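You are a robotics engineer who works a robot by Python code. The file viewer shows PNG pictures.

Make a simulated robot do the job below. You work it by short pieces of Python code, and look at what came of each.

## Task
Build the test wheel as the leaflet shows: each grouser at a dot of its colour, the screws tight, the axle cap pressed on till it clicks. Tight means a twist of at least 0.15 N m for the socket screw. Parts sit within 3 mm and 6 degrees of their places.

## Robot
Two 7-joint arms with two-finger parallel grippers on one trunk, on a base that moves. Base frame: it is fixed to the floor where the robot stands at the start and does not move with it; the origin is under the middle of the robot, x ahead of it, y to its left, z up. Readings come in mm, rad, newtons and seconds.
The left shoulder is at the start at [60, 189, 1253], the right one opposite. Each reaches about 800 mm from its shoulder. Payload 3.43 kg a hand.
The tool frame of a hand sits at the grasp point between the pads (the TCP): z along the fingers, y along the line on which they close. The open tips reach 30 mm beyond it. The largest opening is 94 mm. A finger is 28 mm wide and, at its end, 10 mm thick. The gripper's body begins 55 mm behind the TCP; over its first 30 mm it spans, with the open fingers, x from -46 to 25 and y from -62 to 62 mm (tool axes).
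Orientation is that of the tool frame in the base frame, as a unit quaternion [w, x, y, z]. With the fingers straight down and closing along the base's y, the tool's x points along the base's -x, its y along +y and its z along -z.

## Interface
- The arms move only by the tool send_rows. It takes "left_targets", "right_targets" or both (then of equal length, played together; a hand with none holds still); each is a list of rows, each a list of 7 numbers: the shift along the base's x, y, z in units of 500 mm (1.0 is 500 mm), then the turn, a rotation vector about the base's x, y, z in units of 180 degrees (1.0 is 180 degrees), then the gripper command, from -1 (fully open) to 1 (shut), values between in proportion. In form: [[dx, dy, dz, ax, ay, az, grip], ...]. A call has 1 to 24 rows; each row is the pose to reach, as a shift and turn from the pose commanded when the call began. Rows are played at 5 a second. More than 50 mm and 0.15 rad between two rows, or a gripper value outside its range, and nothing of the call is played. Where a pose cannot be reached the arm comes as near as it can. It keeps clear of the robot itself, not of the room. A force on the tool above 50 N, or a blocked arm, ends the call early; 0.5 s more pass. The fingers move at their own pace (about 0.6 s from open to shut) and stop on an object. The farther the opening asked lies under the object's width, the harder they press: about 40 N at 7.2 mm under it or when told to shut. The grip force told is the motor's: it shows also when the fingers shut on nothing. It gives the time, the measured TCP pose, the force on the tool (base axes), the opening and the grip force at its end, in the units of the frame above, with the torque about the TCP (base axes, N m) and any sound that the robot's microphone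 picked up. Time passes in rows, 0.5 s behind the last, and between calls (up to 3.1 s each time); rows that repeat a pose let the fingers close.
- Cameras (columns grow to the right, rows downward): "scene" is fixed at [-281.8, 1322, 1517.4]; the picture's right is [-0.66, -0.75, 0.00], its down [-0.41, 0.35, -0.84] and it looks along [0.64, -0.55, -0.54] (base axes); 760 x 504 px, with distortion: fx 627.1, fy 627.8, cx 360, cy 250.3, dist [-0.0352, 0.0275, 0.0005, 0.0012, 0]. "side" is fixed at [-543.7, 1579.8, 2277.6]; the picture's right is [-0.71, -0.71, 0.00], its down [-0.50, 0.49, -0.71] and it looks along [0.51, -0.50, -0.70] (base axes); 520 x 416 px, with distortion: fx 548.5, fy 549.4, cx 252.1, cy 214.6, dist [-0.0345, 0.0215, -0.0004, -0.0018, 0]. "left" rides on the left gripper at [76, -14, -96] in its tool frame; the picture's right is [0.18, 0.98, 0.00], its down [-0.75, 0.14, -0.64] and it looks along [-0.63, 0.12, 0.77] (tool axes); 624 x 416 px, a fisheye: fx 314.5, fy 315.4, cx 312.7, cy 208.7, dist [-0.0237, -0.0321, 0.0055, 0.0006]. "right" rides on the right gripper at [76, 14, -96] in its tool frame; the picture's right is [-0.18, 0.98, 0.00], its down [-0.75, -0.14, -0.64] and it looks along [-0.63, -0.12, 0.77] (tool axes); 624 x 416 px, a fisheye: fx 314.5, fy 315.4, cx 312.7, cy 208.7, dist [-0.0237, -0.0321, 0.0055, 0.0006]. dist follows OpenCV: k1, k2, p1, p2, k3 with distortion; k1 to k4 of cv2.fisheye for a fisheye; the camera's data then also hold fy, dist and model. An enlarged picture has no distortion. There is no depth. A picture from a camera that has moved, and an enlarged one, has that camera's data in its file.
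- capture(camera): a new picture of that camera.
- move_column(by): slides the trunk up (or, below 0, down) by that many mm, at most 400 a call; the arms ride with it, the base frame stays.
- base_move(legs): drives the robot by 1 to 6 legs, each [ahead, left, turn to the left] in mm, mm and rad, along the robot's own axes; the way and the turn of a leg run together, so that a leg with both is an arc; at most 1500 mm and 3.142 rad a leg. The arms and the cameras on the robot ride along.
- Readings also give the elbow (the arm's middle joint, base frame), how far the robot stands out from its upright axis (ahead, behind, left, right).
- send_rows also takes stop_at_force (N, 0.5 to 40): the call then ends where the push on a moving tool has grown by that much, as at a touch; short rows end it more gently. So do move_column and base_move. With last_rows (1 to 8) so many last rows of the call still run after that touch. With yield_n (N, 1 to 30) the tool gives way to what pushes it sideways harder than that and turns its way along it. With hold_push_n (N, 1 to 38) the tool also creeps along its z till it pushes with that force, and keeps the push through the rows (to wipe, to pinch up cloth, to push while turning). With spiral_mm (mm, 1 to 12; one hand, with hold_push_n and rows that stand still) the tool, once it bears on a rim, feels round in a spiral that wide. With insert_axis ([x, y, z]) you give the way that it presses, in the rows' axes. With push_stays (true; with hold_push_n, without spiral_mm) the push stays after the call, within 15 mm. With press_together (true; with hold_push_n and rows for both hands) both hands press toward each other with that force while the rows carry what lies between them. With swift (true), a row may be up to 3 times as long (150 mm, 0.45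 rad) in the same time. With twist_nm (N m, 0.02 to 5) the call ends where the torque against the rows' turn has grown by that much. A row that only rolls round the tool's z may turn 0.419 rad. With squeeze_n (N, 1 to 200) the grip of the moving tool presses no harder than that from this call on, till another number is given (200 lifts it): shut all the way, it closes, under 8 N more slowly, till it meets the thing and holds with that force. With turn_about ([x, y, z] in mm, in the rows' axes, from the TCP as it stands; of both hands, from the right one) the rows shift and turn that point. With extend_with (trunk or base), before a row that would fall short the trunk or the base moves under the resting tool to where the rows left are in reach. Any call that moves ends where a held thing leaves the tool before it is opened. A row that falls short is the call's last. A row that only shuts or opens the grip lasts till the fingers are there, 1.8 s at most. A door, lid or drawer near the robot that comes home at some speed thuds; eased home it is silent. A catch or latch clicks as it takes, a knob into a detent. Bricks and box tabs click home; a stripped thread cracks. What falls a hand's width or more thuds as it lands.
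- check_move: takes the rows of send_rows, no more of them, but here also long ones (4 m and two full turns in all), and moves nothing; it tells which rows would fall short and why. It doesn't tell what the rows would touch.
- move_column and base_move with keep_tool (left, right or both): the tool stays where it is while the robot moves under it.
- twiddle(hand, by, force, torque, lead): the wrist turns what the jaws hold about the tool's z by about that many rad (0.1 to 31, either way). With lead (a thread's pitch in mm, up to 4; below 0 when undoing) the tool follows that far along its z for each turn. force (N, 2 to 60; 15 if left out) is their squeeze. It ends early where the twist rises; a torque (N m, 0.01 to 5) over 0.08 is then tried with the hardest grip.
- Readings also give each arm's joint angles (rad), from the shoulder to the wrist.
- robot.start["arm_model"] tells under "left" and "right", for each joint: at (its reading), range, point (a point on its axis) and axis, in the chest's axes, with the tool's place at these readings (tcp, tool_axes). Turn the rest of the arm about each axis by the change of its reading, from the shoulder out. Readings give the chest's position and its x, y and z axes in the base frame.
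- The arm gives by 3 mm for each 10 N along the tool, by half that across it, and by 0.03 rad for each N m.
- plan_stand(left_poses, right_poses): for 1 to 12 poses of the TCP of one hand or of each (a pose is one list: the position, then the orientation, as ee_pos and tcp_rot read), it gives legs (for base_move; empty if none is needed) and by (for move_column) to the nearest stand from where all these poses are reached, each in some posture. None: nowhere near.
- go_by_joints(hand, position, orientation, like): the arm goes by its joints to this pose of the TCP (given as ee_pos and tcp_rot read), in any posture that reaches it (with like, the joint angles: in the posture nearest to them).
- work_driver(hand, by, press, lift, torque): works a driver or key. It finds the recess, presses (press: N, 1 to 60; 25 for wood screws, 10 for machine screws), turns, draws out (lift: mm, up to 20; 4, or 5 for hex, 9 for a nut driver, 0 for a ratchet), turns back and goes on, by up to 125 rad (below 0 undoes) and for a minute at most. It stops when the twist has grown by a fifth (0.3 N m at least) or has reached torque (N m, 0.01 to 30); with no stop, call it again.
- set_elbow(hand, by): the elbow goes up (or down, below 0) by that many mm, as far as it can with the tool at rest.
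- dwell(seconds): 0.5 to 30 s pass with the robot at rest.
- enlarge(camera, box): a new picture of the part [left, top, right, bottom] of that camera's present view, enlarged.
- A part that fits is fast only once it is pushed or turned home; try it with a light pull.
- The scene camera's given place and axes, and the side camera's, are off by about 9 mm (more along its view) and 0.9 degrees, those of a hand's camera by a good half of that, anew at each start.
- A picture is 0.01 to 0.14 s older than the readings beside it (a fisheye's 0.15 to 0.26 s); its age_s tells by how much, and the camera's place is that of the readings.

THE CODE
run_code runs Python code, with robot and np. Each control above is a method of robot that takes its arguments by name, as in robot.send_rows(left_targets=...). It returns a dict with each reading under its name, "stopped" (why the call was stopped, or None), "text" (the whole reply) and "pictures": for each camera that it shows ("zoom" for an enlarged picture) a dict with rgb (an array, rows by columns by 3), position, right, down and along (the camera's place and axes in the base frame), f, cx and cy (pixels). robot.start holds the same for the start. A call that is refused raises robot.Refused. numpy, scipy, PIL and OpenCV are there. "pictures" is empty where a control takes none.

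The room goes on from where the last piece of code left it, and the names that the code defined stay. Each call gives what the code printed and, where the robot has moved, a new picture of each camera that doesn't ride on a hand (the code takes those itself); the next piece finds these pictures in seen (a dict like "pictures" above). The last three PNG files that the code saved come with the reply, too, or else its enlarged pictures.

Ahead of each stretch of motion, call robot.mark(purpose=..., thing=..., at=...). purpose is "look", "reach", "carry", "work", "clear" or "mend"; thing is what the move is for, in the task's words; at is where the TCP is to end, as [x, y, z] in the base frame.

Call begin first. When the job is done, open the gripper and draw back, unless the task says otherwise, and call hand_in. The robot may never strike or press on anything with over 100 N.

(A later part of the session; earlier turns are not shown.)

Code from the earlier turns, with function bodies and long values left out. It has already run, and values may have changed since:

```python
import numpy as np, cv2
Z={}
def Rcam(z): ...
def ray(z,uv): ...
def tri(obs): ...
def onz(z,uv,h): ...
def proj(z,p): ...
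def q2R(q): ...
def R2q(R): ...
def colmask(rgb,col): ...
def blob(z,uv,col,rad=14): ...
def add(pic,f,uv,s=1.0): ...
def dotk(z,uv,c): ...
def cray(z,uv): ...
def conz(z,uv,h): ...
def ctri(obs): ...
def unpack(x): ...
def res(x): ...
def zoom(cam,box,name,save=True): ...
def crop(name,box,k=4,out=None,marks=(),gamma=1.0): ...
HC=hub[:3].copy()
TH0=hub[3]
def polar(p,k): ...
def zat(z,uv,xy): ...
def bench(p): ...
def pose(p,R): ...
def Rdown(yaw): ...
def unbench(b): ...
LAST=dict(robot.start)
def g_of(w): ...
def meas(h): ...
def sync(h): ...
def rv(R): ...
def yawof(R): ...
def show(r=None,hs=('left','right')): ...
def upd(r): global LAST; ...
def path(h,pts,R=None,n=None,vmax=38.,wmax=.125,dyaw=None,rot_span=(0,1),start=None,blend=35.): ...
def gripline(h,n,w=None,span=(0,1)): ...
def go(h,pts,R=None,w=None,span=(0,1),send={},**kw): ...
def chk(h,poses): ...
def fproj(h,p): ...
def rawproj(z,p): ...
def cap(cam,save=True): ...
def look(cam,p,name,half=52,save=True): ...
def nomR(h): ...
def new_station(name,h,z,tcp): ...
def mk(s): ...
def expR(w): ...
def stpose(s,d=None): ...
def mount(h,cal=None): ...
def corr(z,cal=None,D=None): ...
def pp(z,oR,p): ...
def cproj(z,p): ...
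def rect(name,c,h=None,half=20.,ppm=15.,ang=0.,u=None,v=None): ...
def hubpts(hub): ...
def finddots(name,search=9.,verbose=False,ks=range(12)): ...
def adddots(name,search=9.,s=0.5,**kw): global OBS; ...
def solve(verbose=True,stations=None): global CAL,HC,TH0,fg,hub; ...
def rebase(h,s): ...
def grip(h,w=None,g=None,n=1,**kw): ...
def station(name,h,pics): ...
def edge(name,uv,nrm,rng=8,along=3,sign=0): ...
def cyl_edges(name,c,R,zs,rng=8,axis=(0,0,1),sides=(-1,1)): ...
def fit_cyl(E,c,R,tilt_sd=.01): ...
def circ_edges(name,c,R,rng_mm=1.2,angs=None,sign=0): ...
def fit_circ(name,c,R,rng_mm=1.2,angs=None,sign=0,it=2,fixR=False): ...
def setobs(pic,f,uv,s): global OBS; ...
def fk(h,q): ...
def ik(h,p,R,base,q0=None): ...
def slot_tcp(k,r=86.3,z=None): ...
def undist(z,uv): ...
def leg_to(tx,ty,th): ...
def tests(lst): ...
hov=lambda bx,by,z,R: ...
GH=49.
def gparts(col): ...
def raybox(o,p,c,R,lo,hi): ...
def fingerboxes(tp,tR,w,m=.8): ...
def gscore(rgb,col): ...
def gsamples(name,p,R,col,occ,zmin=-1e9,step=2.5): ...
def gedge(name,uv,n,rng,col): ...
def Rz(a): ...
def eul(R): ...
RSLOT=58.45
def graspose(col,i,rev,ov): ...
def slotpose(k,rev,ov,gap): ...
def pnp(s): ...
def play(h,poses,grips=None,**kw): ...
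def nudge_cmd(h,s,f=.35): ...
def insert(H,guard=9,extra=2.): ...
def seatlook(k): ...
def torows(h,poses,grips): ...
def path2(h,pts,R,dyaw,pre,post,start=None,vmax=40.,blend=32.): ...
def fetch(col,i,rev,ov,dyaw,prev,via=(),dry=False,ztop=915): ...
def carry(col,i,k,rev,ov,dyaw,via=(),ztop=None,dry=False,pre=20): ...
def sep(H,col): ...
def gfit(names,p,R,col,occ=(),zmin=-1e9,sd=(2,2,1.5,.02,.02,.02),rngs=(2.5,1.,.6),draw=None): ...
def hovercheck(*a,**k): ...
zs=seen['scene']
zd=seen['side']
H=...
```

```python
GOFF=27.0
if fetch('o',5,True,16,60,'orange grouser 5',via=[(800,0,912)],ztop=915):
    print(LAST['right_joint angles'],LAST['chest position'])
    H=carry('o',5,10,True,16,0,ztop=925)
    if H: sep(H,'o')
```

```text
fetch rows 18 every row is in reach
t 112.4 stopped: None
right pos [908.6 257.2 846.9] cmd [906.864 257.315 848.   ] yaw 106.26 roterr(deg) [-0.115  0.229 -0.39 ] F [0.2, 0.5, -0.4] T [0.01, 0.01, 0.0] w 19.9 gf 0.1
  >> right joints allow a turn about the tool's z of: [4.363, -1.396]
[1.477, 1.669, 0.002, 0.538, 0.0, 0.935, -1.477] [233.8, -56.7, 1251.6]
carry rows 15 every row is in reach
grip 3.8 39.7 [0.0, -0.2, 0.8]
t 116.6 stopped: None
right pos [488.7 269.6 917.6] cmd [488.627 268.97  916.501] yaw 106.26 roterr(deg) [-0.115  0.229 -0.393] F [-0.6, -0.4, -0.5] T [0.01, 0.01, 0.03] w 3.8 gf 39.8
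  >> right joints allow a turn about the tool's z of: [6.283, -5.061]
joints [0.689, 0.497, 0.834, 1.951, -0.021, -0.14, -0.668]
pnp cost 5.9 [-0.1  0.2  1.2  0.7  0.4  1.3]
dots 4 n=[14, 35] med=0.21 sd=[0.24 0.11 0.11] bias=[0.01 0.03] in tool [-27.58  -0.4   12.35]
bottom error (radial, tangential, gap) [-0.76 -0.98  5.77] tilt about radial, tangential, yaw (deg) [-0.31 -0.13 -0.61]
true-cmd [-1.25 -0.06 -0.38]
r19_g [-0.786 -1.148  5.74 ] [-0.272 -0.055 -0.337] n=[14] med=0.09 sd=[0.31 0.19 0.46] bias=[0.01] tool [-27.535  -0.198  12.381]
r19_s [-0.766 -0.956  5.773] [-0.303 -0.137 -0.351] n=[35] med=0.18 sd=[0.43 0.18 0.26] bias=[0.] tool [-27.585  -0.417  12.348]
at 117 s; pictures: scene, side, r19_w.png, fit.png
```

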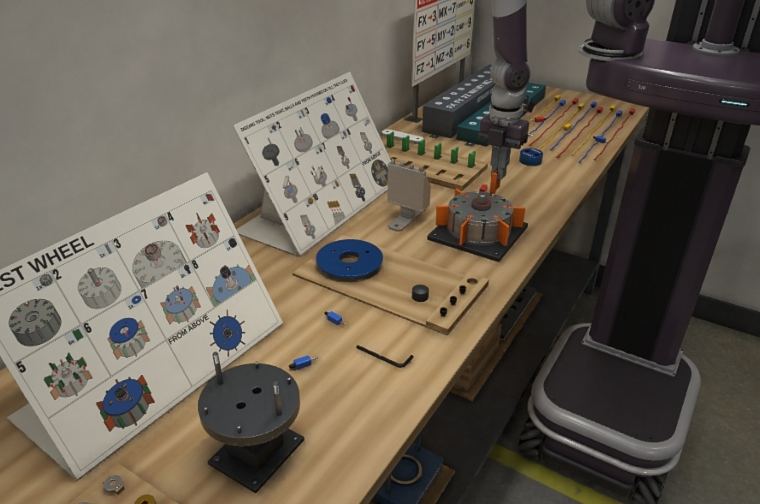

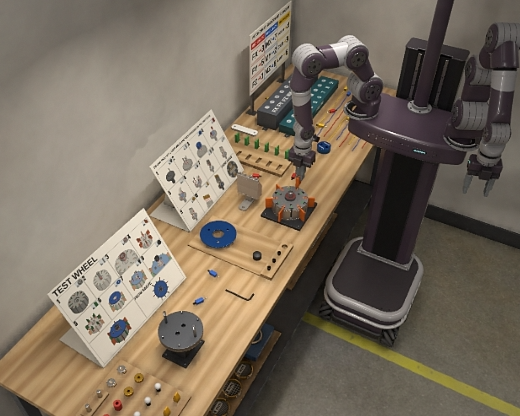

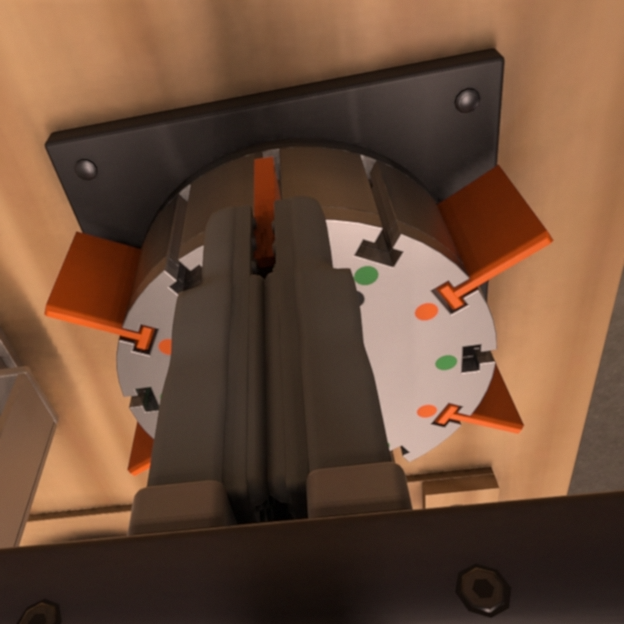

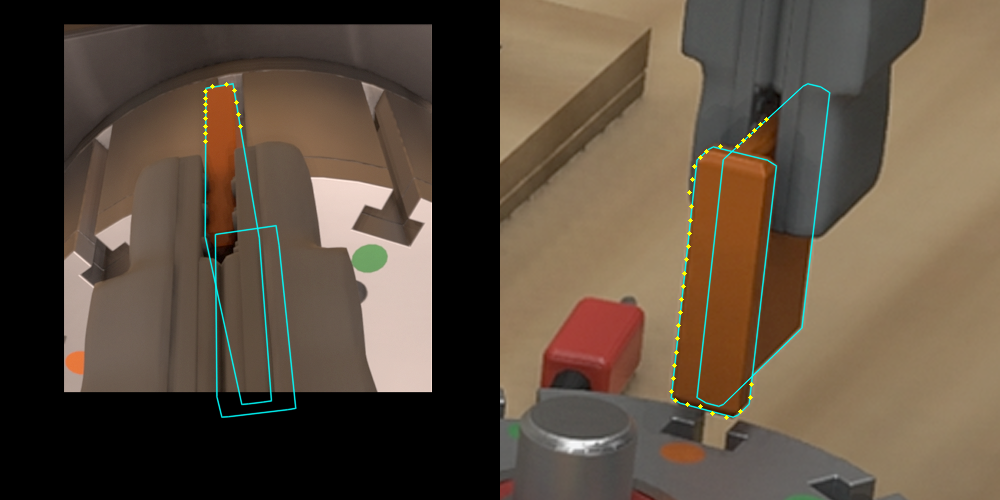

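```python
r=insert(H); print(LAST['right_joint angles']); seatlook(10)
```

```text
t 120.4 stopped: None
right pos [490.4 268.8 860.8] cmd [489.355 268.379 859.045] yaw 106.83 roterr(deg) [ 0.173  0.166 -0.196] F [-3.9, 0.0, 2.9] T [0.07, 0.16, 0.09] w 3.8 gf 40.1
  >> right joints allow a turn about the tool's z of: [3.665, -2.269]
went down 55.3 of 55.3
[0.698, 0.695, 0.89, 1.785, -0.012, -0.234, -0.696]
at 120 s; pictures: scene, side, a.png, b.png
```

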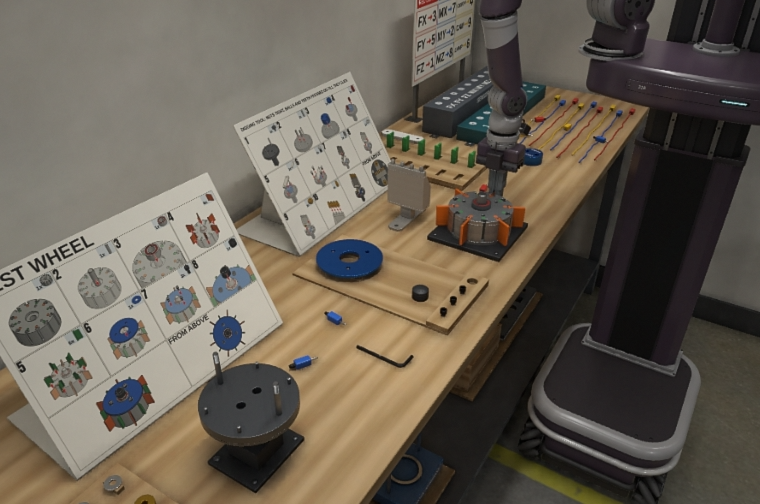

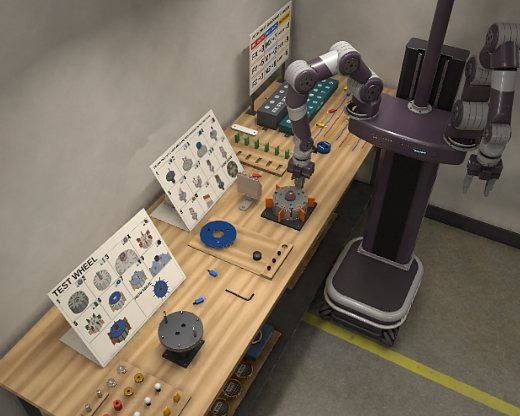

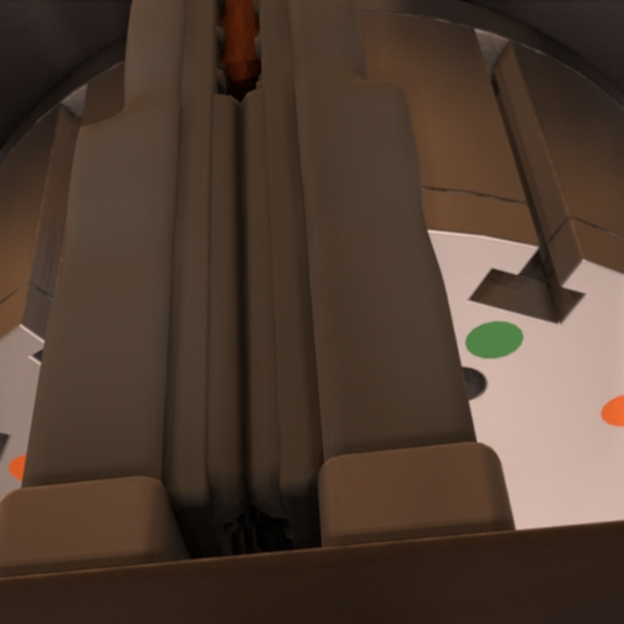

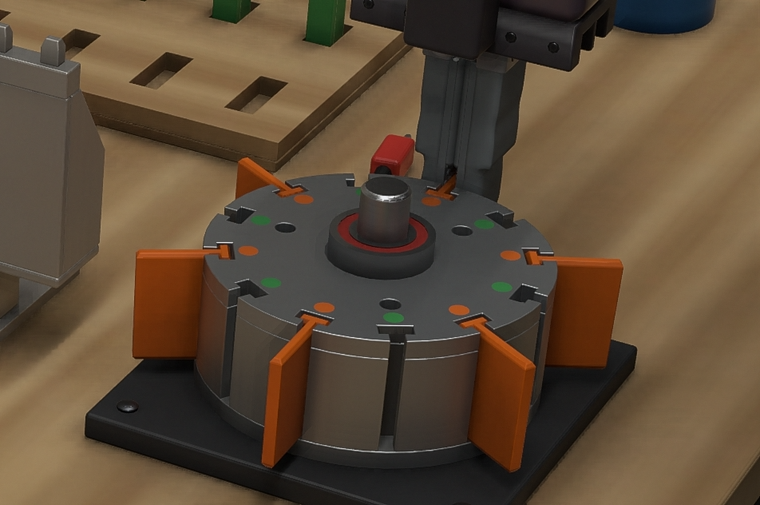

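```python
GOFF=27.3
if fetch('g',0,True,18,0,'orange grouser 6',ztop=905):
    H=carry('g',0,9,True,18,-30)
    if H: sep(H,'g')
```

```text
fetch rows 12 every row is in reach
t 124.7 stopped: None
right pos [693.8 104.3 844.4] cmd [691.895 103.246 846.   ] yaw 106.58 roterr(deg) [ 0.252 -0.045 -0.069] F [0.3, -0.1, -0.9] T [0.04, 0.01, 0.01] w 19.8 gf 0.1
  >> right joints allow a turn about the tool's z of: [6.283, -4.014]
carry rows 12 every row is in reach
grip 3.6 40.0 [-0.1, -0.7, -0.4]
t 129.1 stopped: None
right pos [444.4 267.5 914.4] cmd [444.344 267.402 914.501] yaw 76.51 roterr(deg) [-0.18  -0.142 -0.139] F [0.0, -0.1, 0.5] T [0.01, 0.01, 0.0] w 3.6 gf 40.1
  >> right joints allow a turn about the tool's z of: [2.967, -2.967]
joints [0.503, 0.59, 0.738, 2.054, 0.016, -0.241, 0.003]
pnp cost 3.7 [-0.1  0.3  0.2 -0.5  0.1  0.7]
dots 4 n=[8, 49] med=0.36 sd=[0.14 0.18 0.09] bias=[0.01 0.09] in tool [-29.03  -0.24  11.04]
bottom error (radial, tangential, gap) [-2.49  0.22  5.4 ] tilt about radial, tangential, yaw (deg) [-0.08  0.3   0.13]
true-cmd [0.09 0.54 0.03]
r20_g [-2.45   0.39   5.516] [ 0.165 -0.006 -0.103] n=[8] med=0.11 sd=[0.37 0.18 0.47] bias=[-0.01] tool [-29.246  -0.2    10.926]
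r20_s [-2.669 -0.013  5.502] [-0.399  0.417 -0.012] n=[50] med=0.19 sd=[0.31 0.35 0.24] bias=[0.06] tool [-29.103  -0.279  10.943]
at 130 s; pictures: scene, side, r20_w.png, fit.png
```

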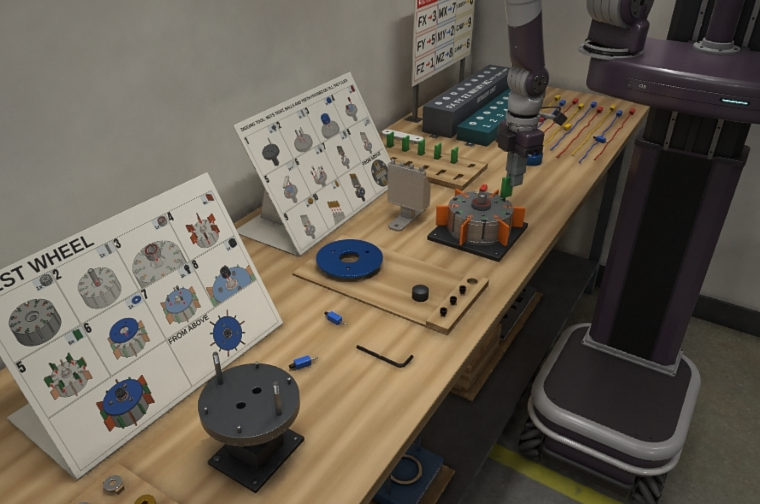

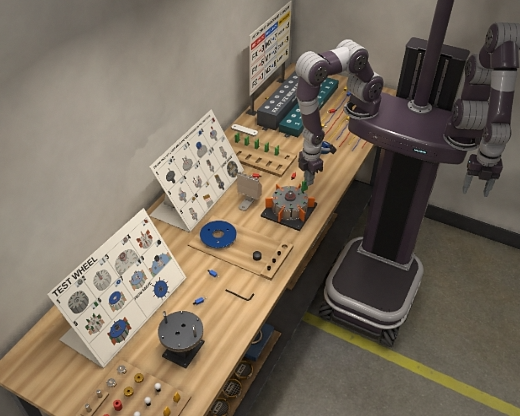

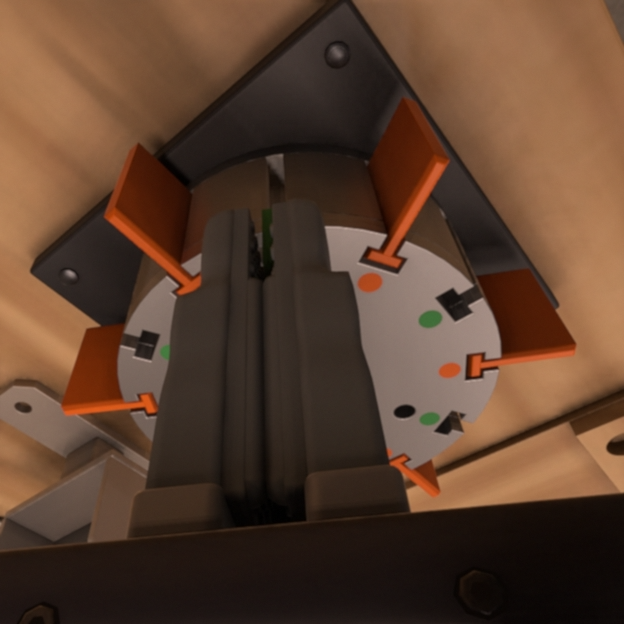

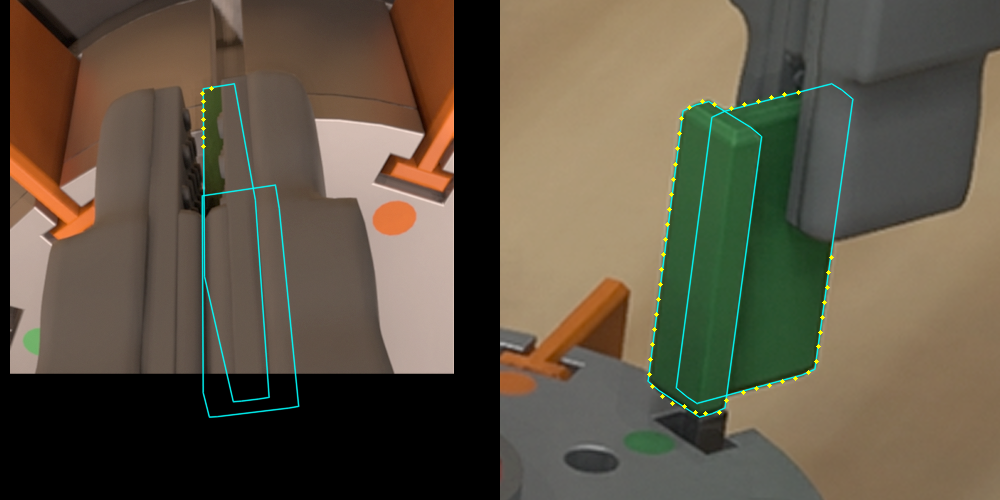

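```python
def slotpose(k,rev,ov,gap):
    a=TH0+30*k
    return HC+Rz(a)@np.array([RSLOT+GOFF+1.6,0,0])+[0,0,gap+GH-ov+30],Rdown(a+(180 if rev else 0))
r=insert(H); print(LAST['right_joint angles']); look('scene',HC,'b',46)
```

```text
t 133.0 stopped: None
right pos [445.3 265.3 859.7] cmd [443.529 265.485 857.729] yaw 76.51 roterr(deg) [ 0.391 -0.035 -0.003] F [-1.5, -0.3, 5.5] T [0.1, 0.06, 0.03] w 3.6 gf 39.8
  >> right joints allow a turn about the tool's z of: [2.967, -2.967]
went down 54.8 of 54.9
[0.508, 0.782, 0.794, 1.89, 0.002, -0.326, 0.009]
at 133 s; pictures: scene, side, b.png
```

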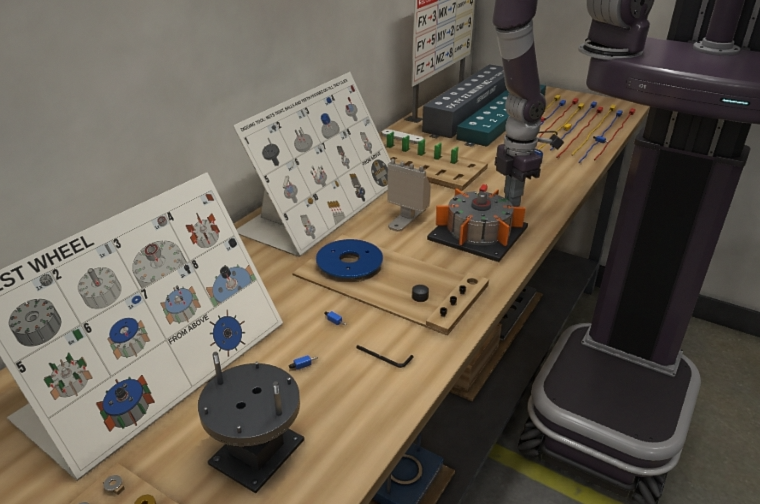

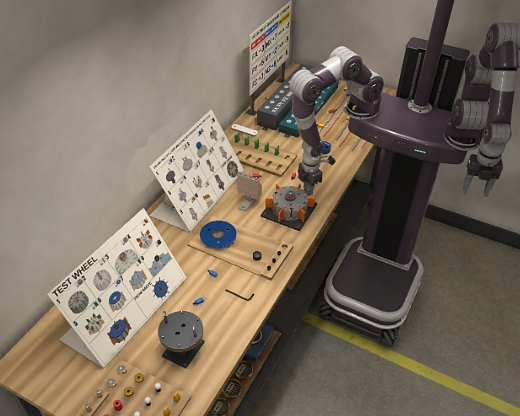

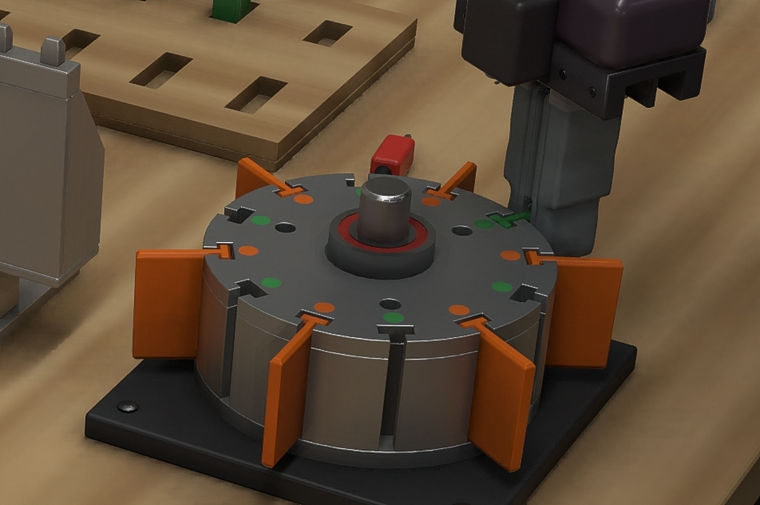

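```python
if fetch('g',1,True,18,30,'green grouser 1',ztop=908):
    H=carry('g',1,7,True,18,-90)
    if H: sep(H,'g')
```

```text
fetch rows 13 every row is in reach
t 137.3 stopped: None
right pos [740.3 115.4 846. ] cmd [739.478 117.197 846.   ] yaw 106.51 roterr(deg) [ 0.068  0.092 -0.138] F [0.6, -0.2, 0.8] T [-0.01, 0.0, -0.03] w 20.0 gf 0.1
  >> right joints allow a turn about the tool's z of: [4.712, -1.222]
carry rows 15 every row is in reach
grip 3.8 39.4 [0.0, -0.7, -1.0]
t 142.0 stopped: None
right pos [380.6 325.8 914.6] cmd [380.452 325.803 914.501] yaw 16.68 roterr(deg) [-0.08  -0.243  0.028] F [0.0, -0.6, -0.6] T [-0.03, -0.02, 0.03] w 3.8 gf 39.7
  >> right joints allow a turn about the tool's z of: [4.538, -6.283]
joints [0.225, 0.492, 0.881, 1.772, 1.117, -0.003, 0.223]
pnp cost 4.7 [-0.2 -0.3 -0.2 -0.7  1.1 -0.7]
dots 4 n=[9, 46] med=0.36 sd=[0.1  0.15 0.1 ] bias=[0.05 0.07] in tool [-29.29  -0.11  11.71]
bottom error (radial, tangential, gap) [-0.44  0.79  4.75] tilt about radial, tangential, yaw (deg) [ 0.19  0.43 -0.06]
true-cmd [-0.19 -0.55 -0.11]
r21_g [-0.235  0.784  4.763] [ 0.159  0.162 -0.01 ] n=[9] med=0.04 sd=[0.34 0.17 0.45] bias=[-0.] tool [-29.309  -0.136  11.698]
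r21_s [-0.443  0.759  4.78 ] [ 0.162  0.431 -0.076] n=[46] med=0.38 sd=[0.15 0.42 0.24] bias=[0.07] tool [-29.286  -0.109  11.683]
at 142 s; pictures: scene, side, r21_w.png, fit.png
```

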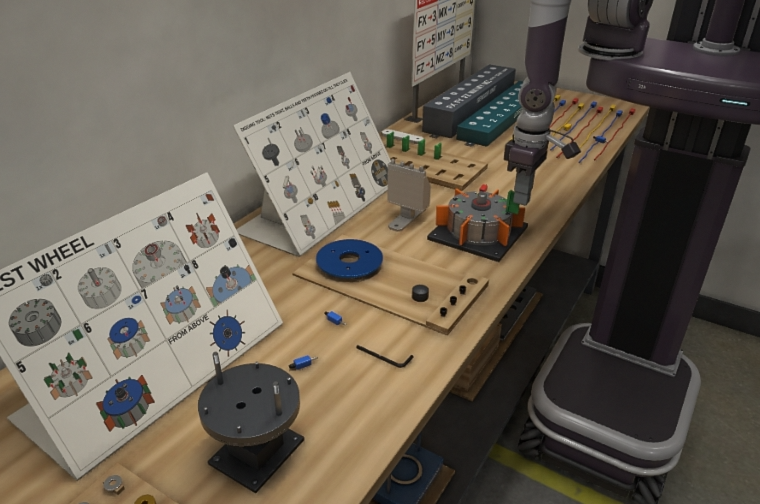

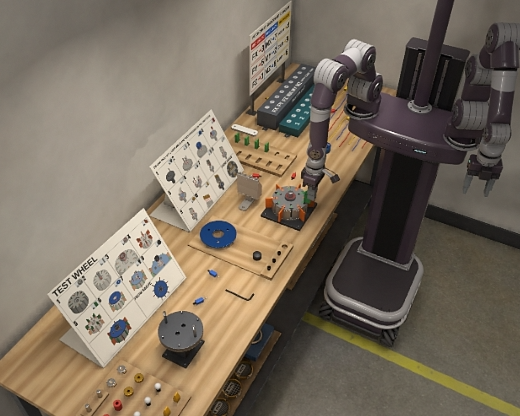

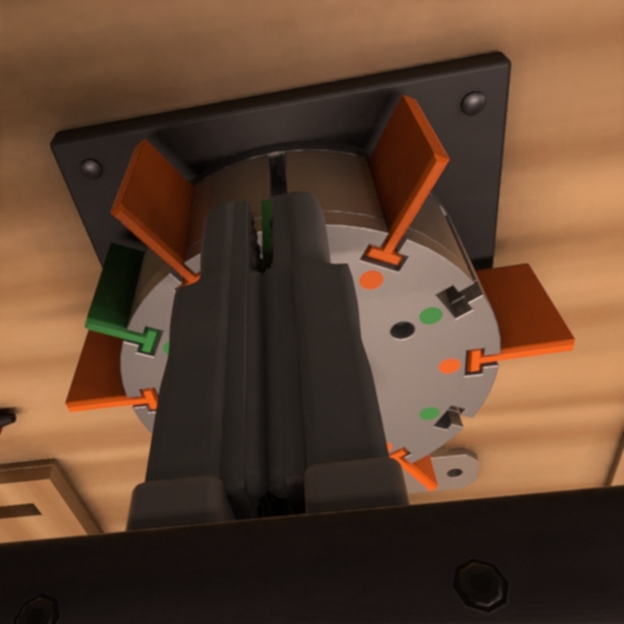

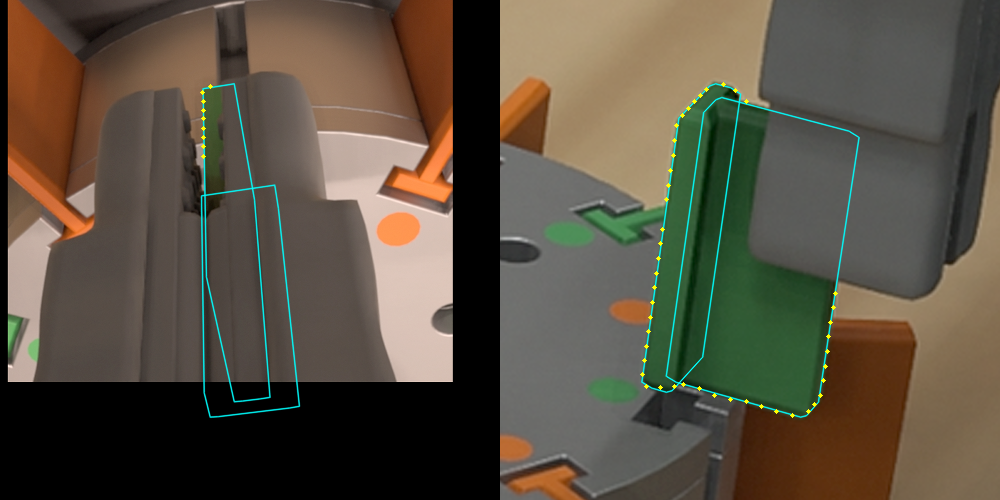

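```python
r=insert(H); print(LAST['right_joint angles']); look('scene',HC,'b',46)
```

```text
t 145.8 stopped: None
right pos [381.8 327.  860.7] cmd [380.139 326.163 858.39 ] yaw 16.68 roterr(deg) [ 0.201 -0.163 -0.012] F [-1.7, -0.8, 6.3] T [0.01, -0.06, 0.02] w 3.8 gf 39.6
  >> right joints allow a turn about the tool's z of: [4.538, -4.189]
went down 53.7 of 54.2
[0.232, 0.552, 1.138, 1.449, 1.108, 0.003, 0.227]
at 146 s; pictures: scene, side, b.png
```

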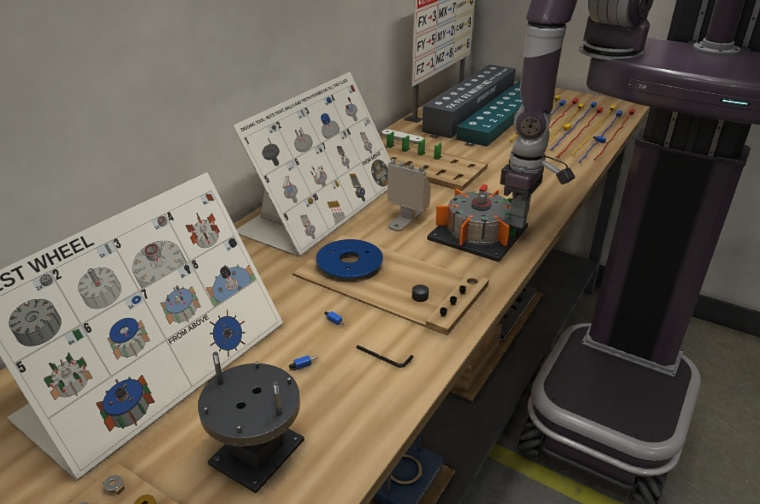

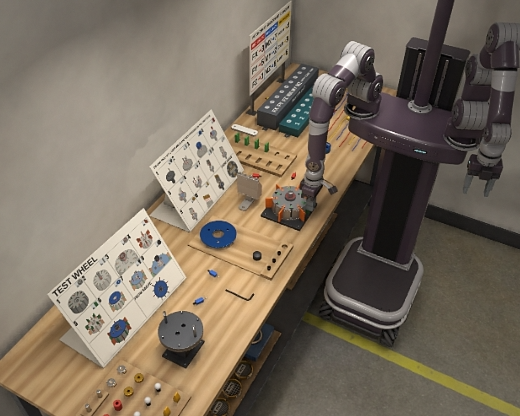

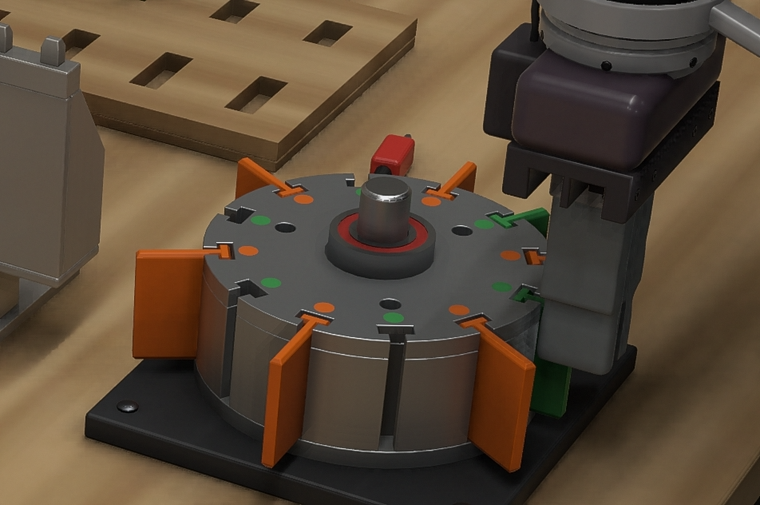

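```python
if fetch('g',2,True,18,90,'green grouser 2',ztop=915):
    H=carry('g',2,5,True,18,-150,ztop=952)
    if H: sep(H,'g')
```

```text
fetch rows 17 every row is in reach
t 151.1 stopped: None
right pos [790.8 133.2 845.5] cmd [787.297 131.791 846.   ] yaw 106.67 roterr(deg) [-0.047  0.321  0.023] F [0.6, 0.2, -0.1] T [0.02, -0.03, 0.0] w 20.0 gf 0.0
  >> right joints allow a turn about the tool's z of: [4.538, -1.222]
carry rows 21 every row is in reach
grip 3.9 39.9 [0.8, 0.4, -0.9]
t 156.4 stopped: None
right pos [400.9 413.  914.1] cmd [400.616 410.794 914.501] yaw -43.07 roterr(deg) [ 0.171 -0.191  0.276] F [-0.4, 0.9, -0.1] T [0.01, 0.02, -0.01] w 3.8 gf 39.9
  >> right joints allow a turn about the tool's z of: [0.698, -5.236]
joints [0.295, 0.709, 0.637, 1.583, -0.009, 0.211, 2.323]
pnp cost 3.6 [-0.8 -0.2 -0.5  0.6  1.6 -0.6]
dots 4 n=[9, 18] med=0.45 sd=[0.39 0.16 0.25] bias=[ 0.19 -0.03] in tool [-27.76  -0.16  11.51]
bottom error (radial, tangential, gap) [ 3.36 -0.6   4.72] tilt about radial, tangential, yaw (deg) [-0.14  0.29 -0.04]
true-cmd [-1.42  2.1  -0.26]
r22_g [ 3.67  -0.509  4.716] [-0.104 -0.038  0.14 ] n=[8] med=0.03 sd=[0.34 0.18 0.45] bias=[0.] tool [-27.741  -0.225  11.513]
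r22_s [ 3.39  -0.56   4.769] [-0.146  0.224 -0.309] n=[18] med=0.26 sd=[0.44 0.22 0.28] bias=[-0.01] tool [-27.795  -0.209  11.46 ]
at 157 s; pictures: scene, side, r22_w.png, fit.png
```

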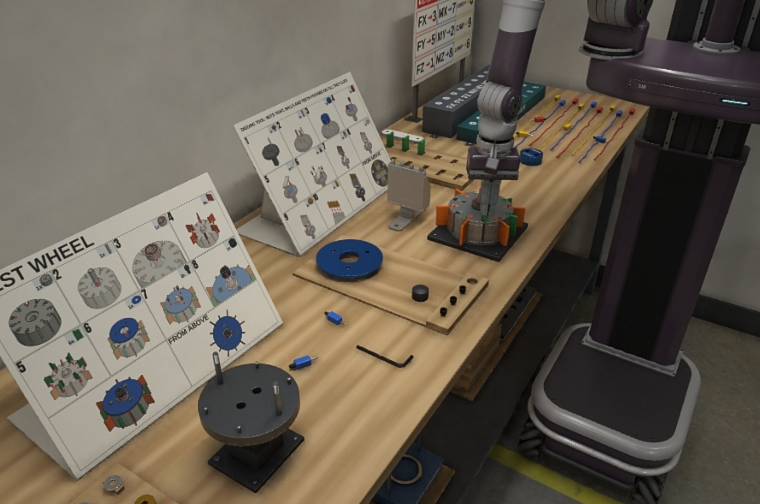

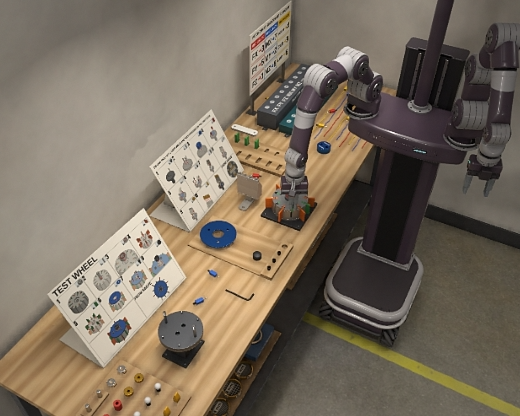

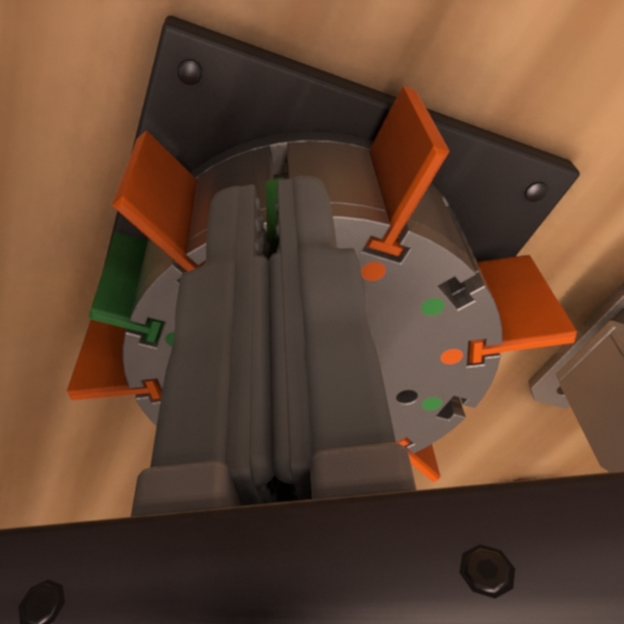

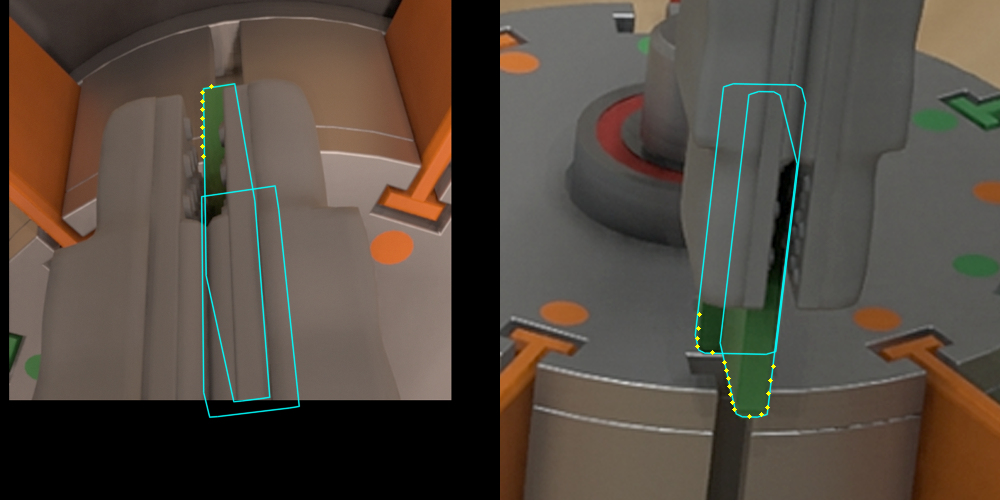

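```python
sh=Rz(TH0+150)@np.array([-0.6,0,0]); H['p']=H['p']+sh; H['tp']=H['tp']+sh
r=insert(H); print(LAST['right_joint angles']); look('scene',HC,'b',46)
```

```text
t 160.1 stopped: None
right pos [402.9 409.5 859.1] cmd [401.966 409.097 858.302] yaw -43.33 roterr(deg) [ 0.116  0.052 -0.061] F [0.0, 0.4, 3.0] T [-0.04, -0.09, 0.04] w 3.8 gf 39.9
  >> right joints allow a turn about the tool's z of: [0.698, -5.236]
went down 55.1 of 54.2
[0.305, 0.873, 0.658, 1.47, 0.031, 0.136, 2.274]
at 160 s; pictures: scene, side, b.png
```

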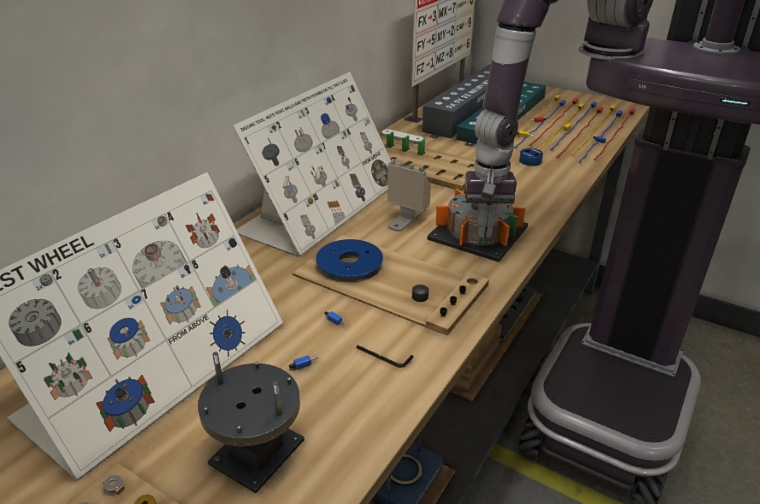

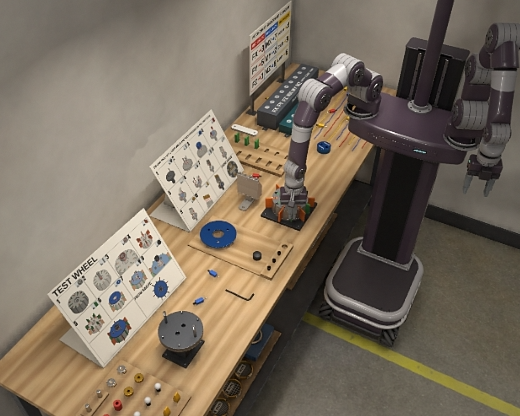

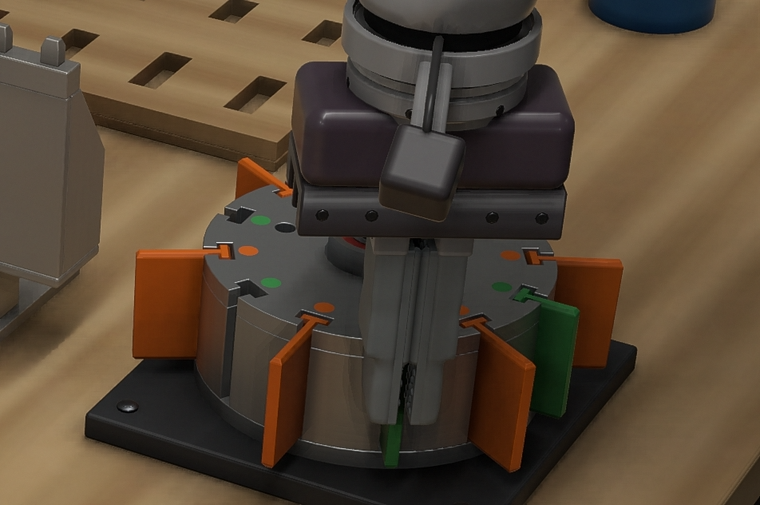

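```python
GOFF=27.8
if fetch('g',3,False,18,-30,'green grouser 3',via=[(600,165,928)],ztop=928):
    H=carry('g',3,3,False,18,150,via=[(598,165)],ztop=950)
    if H: sep(H,'g')
```

```text
fetch rows 18 every row is in reach
t 165.9 stopped: None
right pos [837.2 145.9 846.9] cmd [835.963 145.249 846.   ] yaw -73.42 roterr(deg) [ 0.137  0.184 -0.069] F [0.6, 0.0, 0.3] T [0.01, 0.01, 0.02] w 19.6 gf 0.0
  >> right joints allow a turn about the tool's z of: [1.396, -4.363]
carry rows 21 every row is in reach
grip 3.7 40.1 [0.0, 0.1, 0.8]
t 171.7 stopped: None
right pos [485.9 436.6 913.9] cmd [484.418 436.314 914.501] yaw 76.76 roterr(deg) [ 0.213 -0.27   0.111] F [0.9, 0.9, -0.8] T [0.03, 0.0, 0.01] w 3.7 gf 39.8
  >> right joints allow a turn about the tool's z of: [2.967, -2.967]
joints [0.513, 0.756, 0.627, 1.435, -0.002, 0.321, 0.005]
pnp cost 4.2 [-1.1 -0.8 -0.  -0.7  1.1 -0. ]
dots 6 n=[50, 39] med=0.51 sd=[0.07 0.04 0.08] bias=[-0.2   0.04] in tool [28.99 -0.28 11.67]
bottom error (radial, tangential, gap) [-0.25 -1.29  4.06] tilt about radial, tangential, yaw (deg) [-0.18  0.13 -0.2 ]
true-cmd [ 0.62 -0.75 -0.71]
r23_g [-0.286 -1.269  3.962] [-0.1    0.149  0.109] n=[50] med=0.29 sd=[0.24 0.06 0.45] bias=[-0.21] tool [29.004 -0.331 11.767]
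r23_s [-0.105 -1.334  4.27 ] [-0.103  0.044  0.157] n=[39] med=0.32 sd=[0.29 0.38 0.26] bias=[0.12] tool [28.912 -0.395 11.46 ]
at 172 s; pictures: scene, side, r23_w.png, fit.png
```

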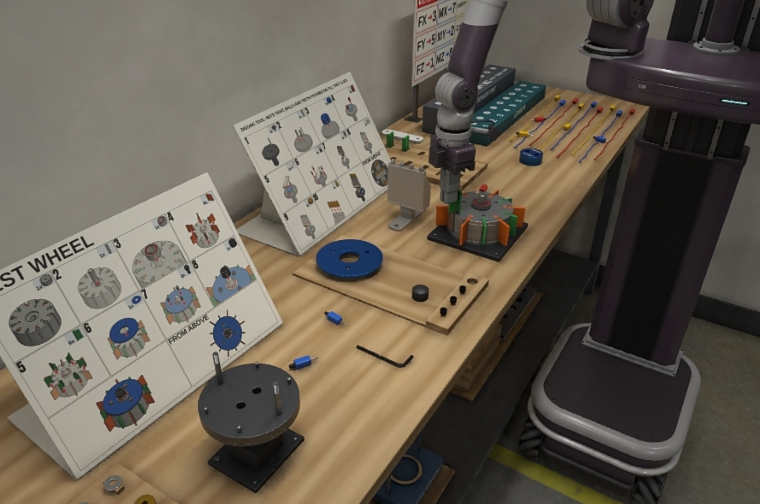

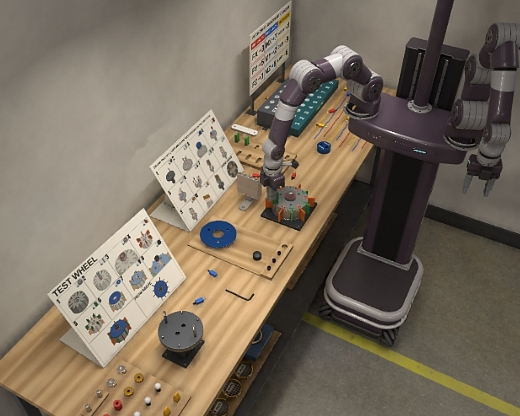

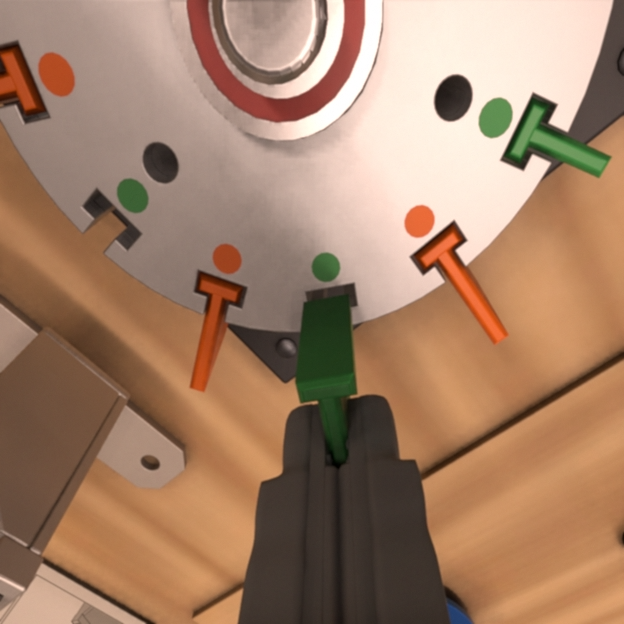

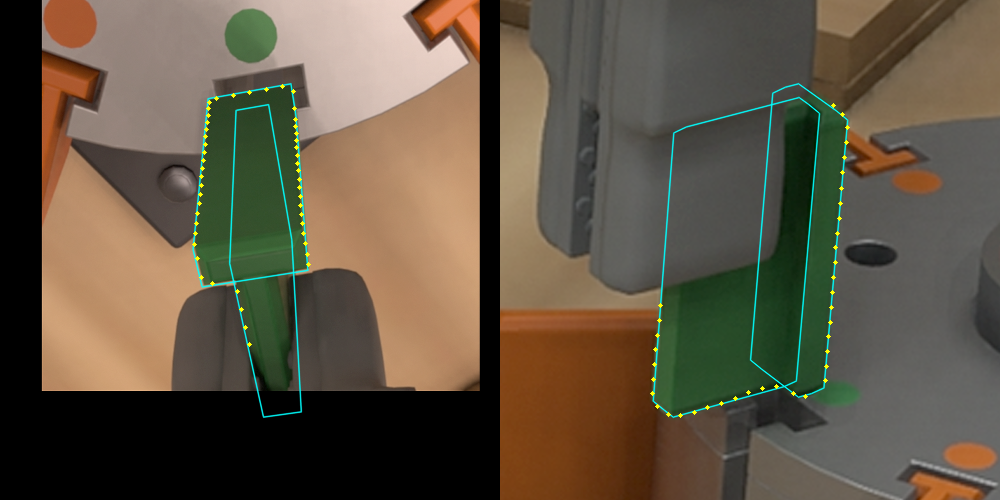

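```python
r=insert(H); seatlook(3)
```

```text
t 175.5 stopped: None
right pos [485.7 435.7 860.8] cmd [483.484 436.472 858.745] yaw 76.60 roterr(deg) [-0.172 -0.073 -0.247] F [-0.8, -0.4, 4.7] T [-0.12, 0.0, 0.01] w 3.7 gf 39.9
  >> right joints allow a turn about the tool's z of: [2.967, -2.967]
went down 53.0 of 53.6
at 176 s; pictures: scene, side, a.png, b.png
```

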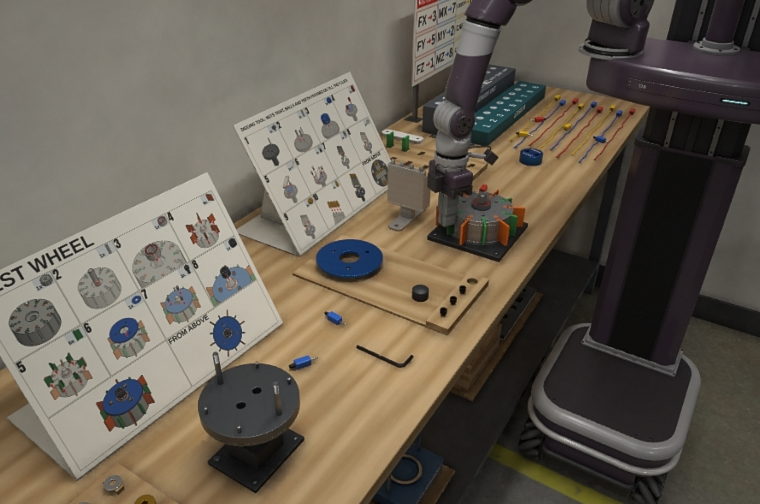

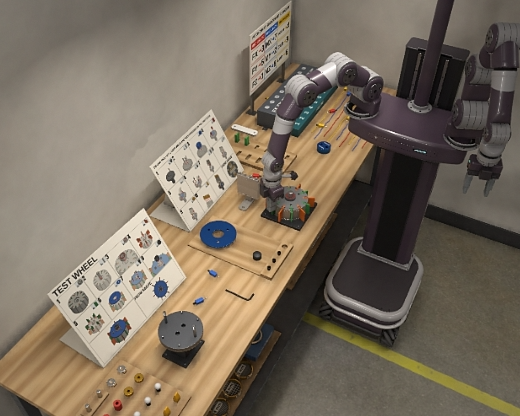

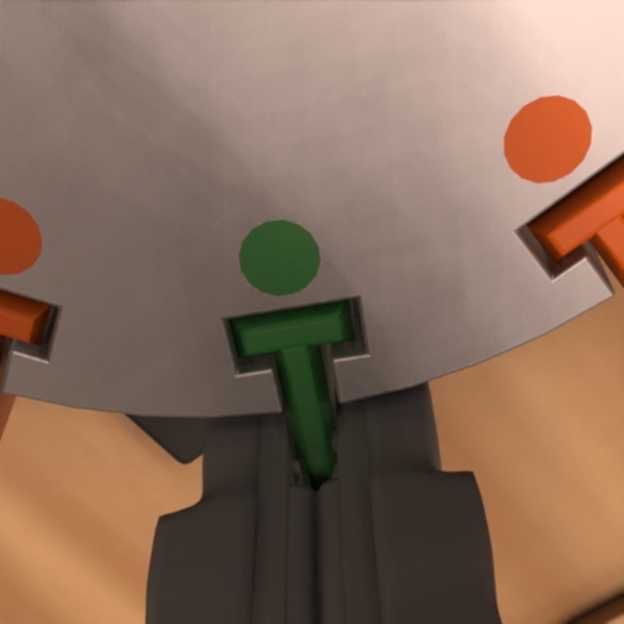

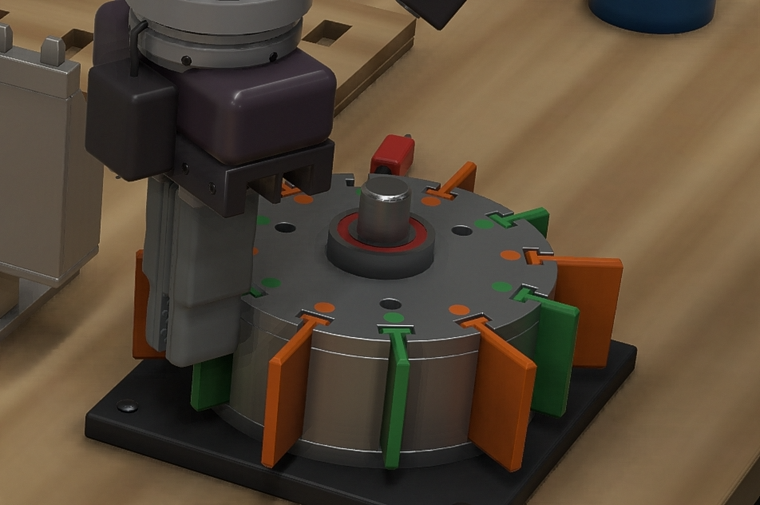

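```python
if fetch('g',4,False,11,-150,'green grouser 4',via=[(605,160,925)],ztop=925):
    H=carry('g',4,1,False,11,90,via=[(634,130)])
    if H: sep(H,'g')
```

```text
fetch rows 23 every row is in reach
t 182.1 stopped: None
right pos [884.5 159.7 850.5] cmd [883.909 159.606 853.   ] yaw -73.42 roterr(deg) [-0.     0.    -0.069] F [0.0, -0.5, 1.1] T [-0.01, -0.01, 0.01] w 19.5 gf 0.1
  >> right joints allow a turn about the tool's z of: [1.396, -4.363]
carry rows 15 every row is in reach
grip 3.7 40.2 [-0.2, -0.3, -0.3]
t 186.2 stopped: None
right pos [549.2 377.1 922.1] cmd [548.303 376.012 921.501] yaw 16.44 roterr(deg) [-0.033  0.227 -0.215] F [-0.3, -0.5, 0.1] T [0.0, 0.01, -0.01] w 3.7 gf 40.1
  >> right joints allow a turn about the tool's z of: [2.094, -3.84]
joints [0.728, 0.656, 0.684, 1.566, 0.005, 0.237, 0.834]
pnp cost 3.6 [-0.3 -0.7 -0.7 -0.6 -0.4  2. ]
dots 6 n=[50, 51] med=0.51 sd=[0.09 0.04 0.1 ] bias=[-0.08  0.09] in tool [29.14 -0.26 16.86]
bottom error (radial, tangential, gap) [1.06 0.32 6.21] tilt about radial, tangential, yaw (deg) [-0.01  0.47  0.17]
true-cmd [ 1.05  0.88 -0.54]
r24_g [1.02  0.323 6.088] [-0.062  0.386 -0.076] n=[50] med=0.30 sd=[0.23 0.06 0.45] bias=[-0.08] tool [29.248 -0.221 16.985]
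r24_s [0.961 0.882 6.482] [ 0.687  0.631 -0.088] n=[51] med=0.36 sd=[0.21 0.43 0.25] bias=[0.07] tool [29.1   -0.302 16.596]
at 187 s; pictures: scene, side, r24_w.png, fit.png
```

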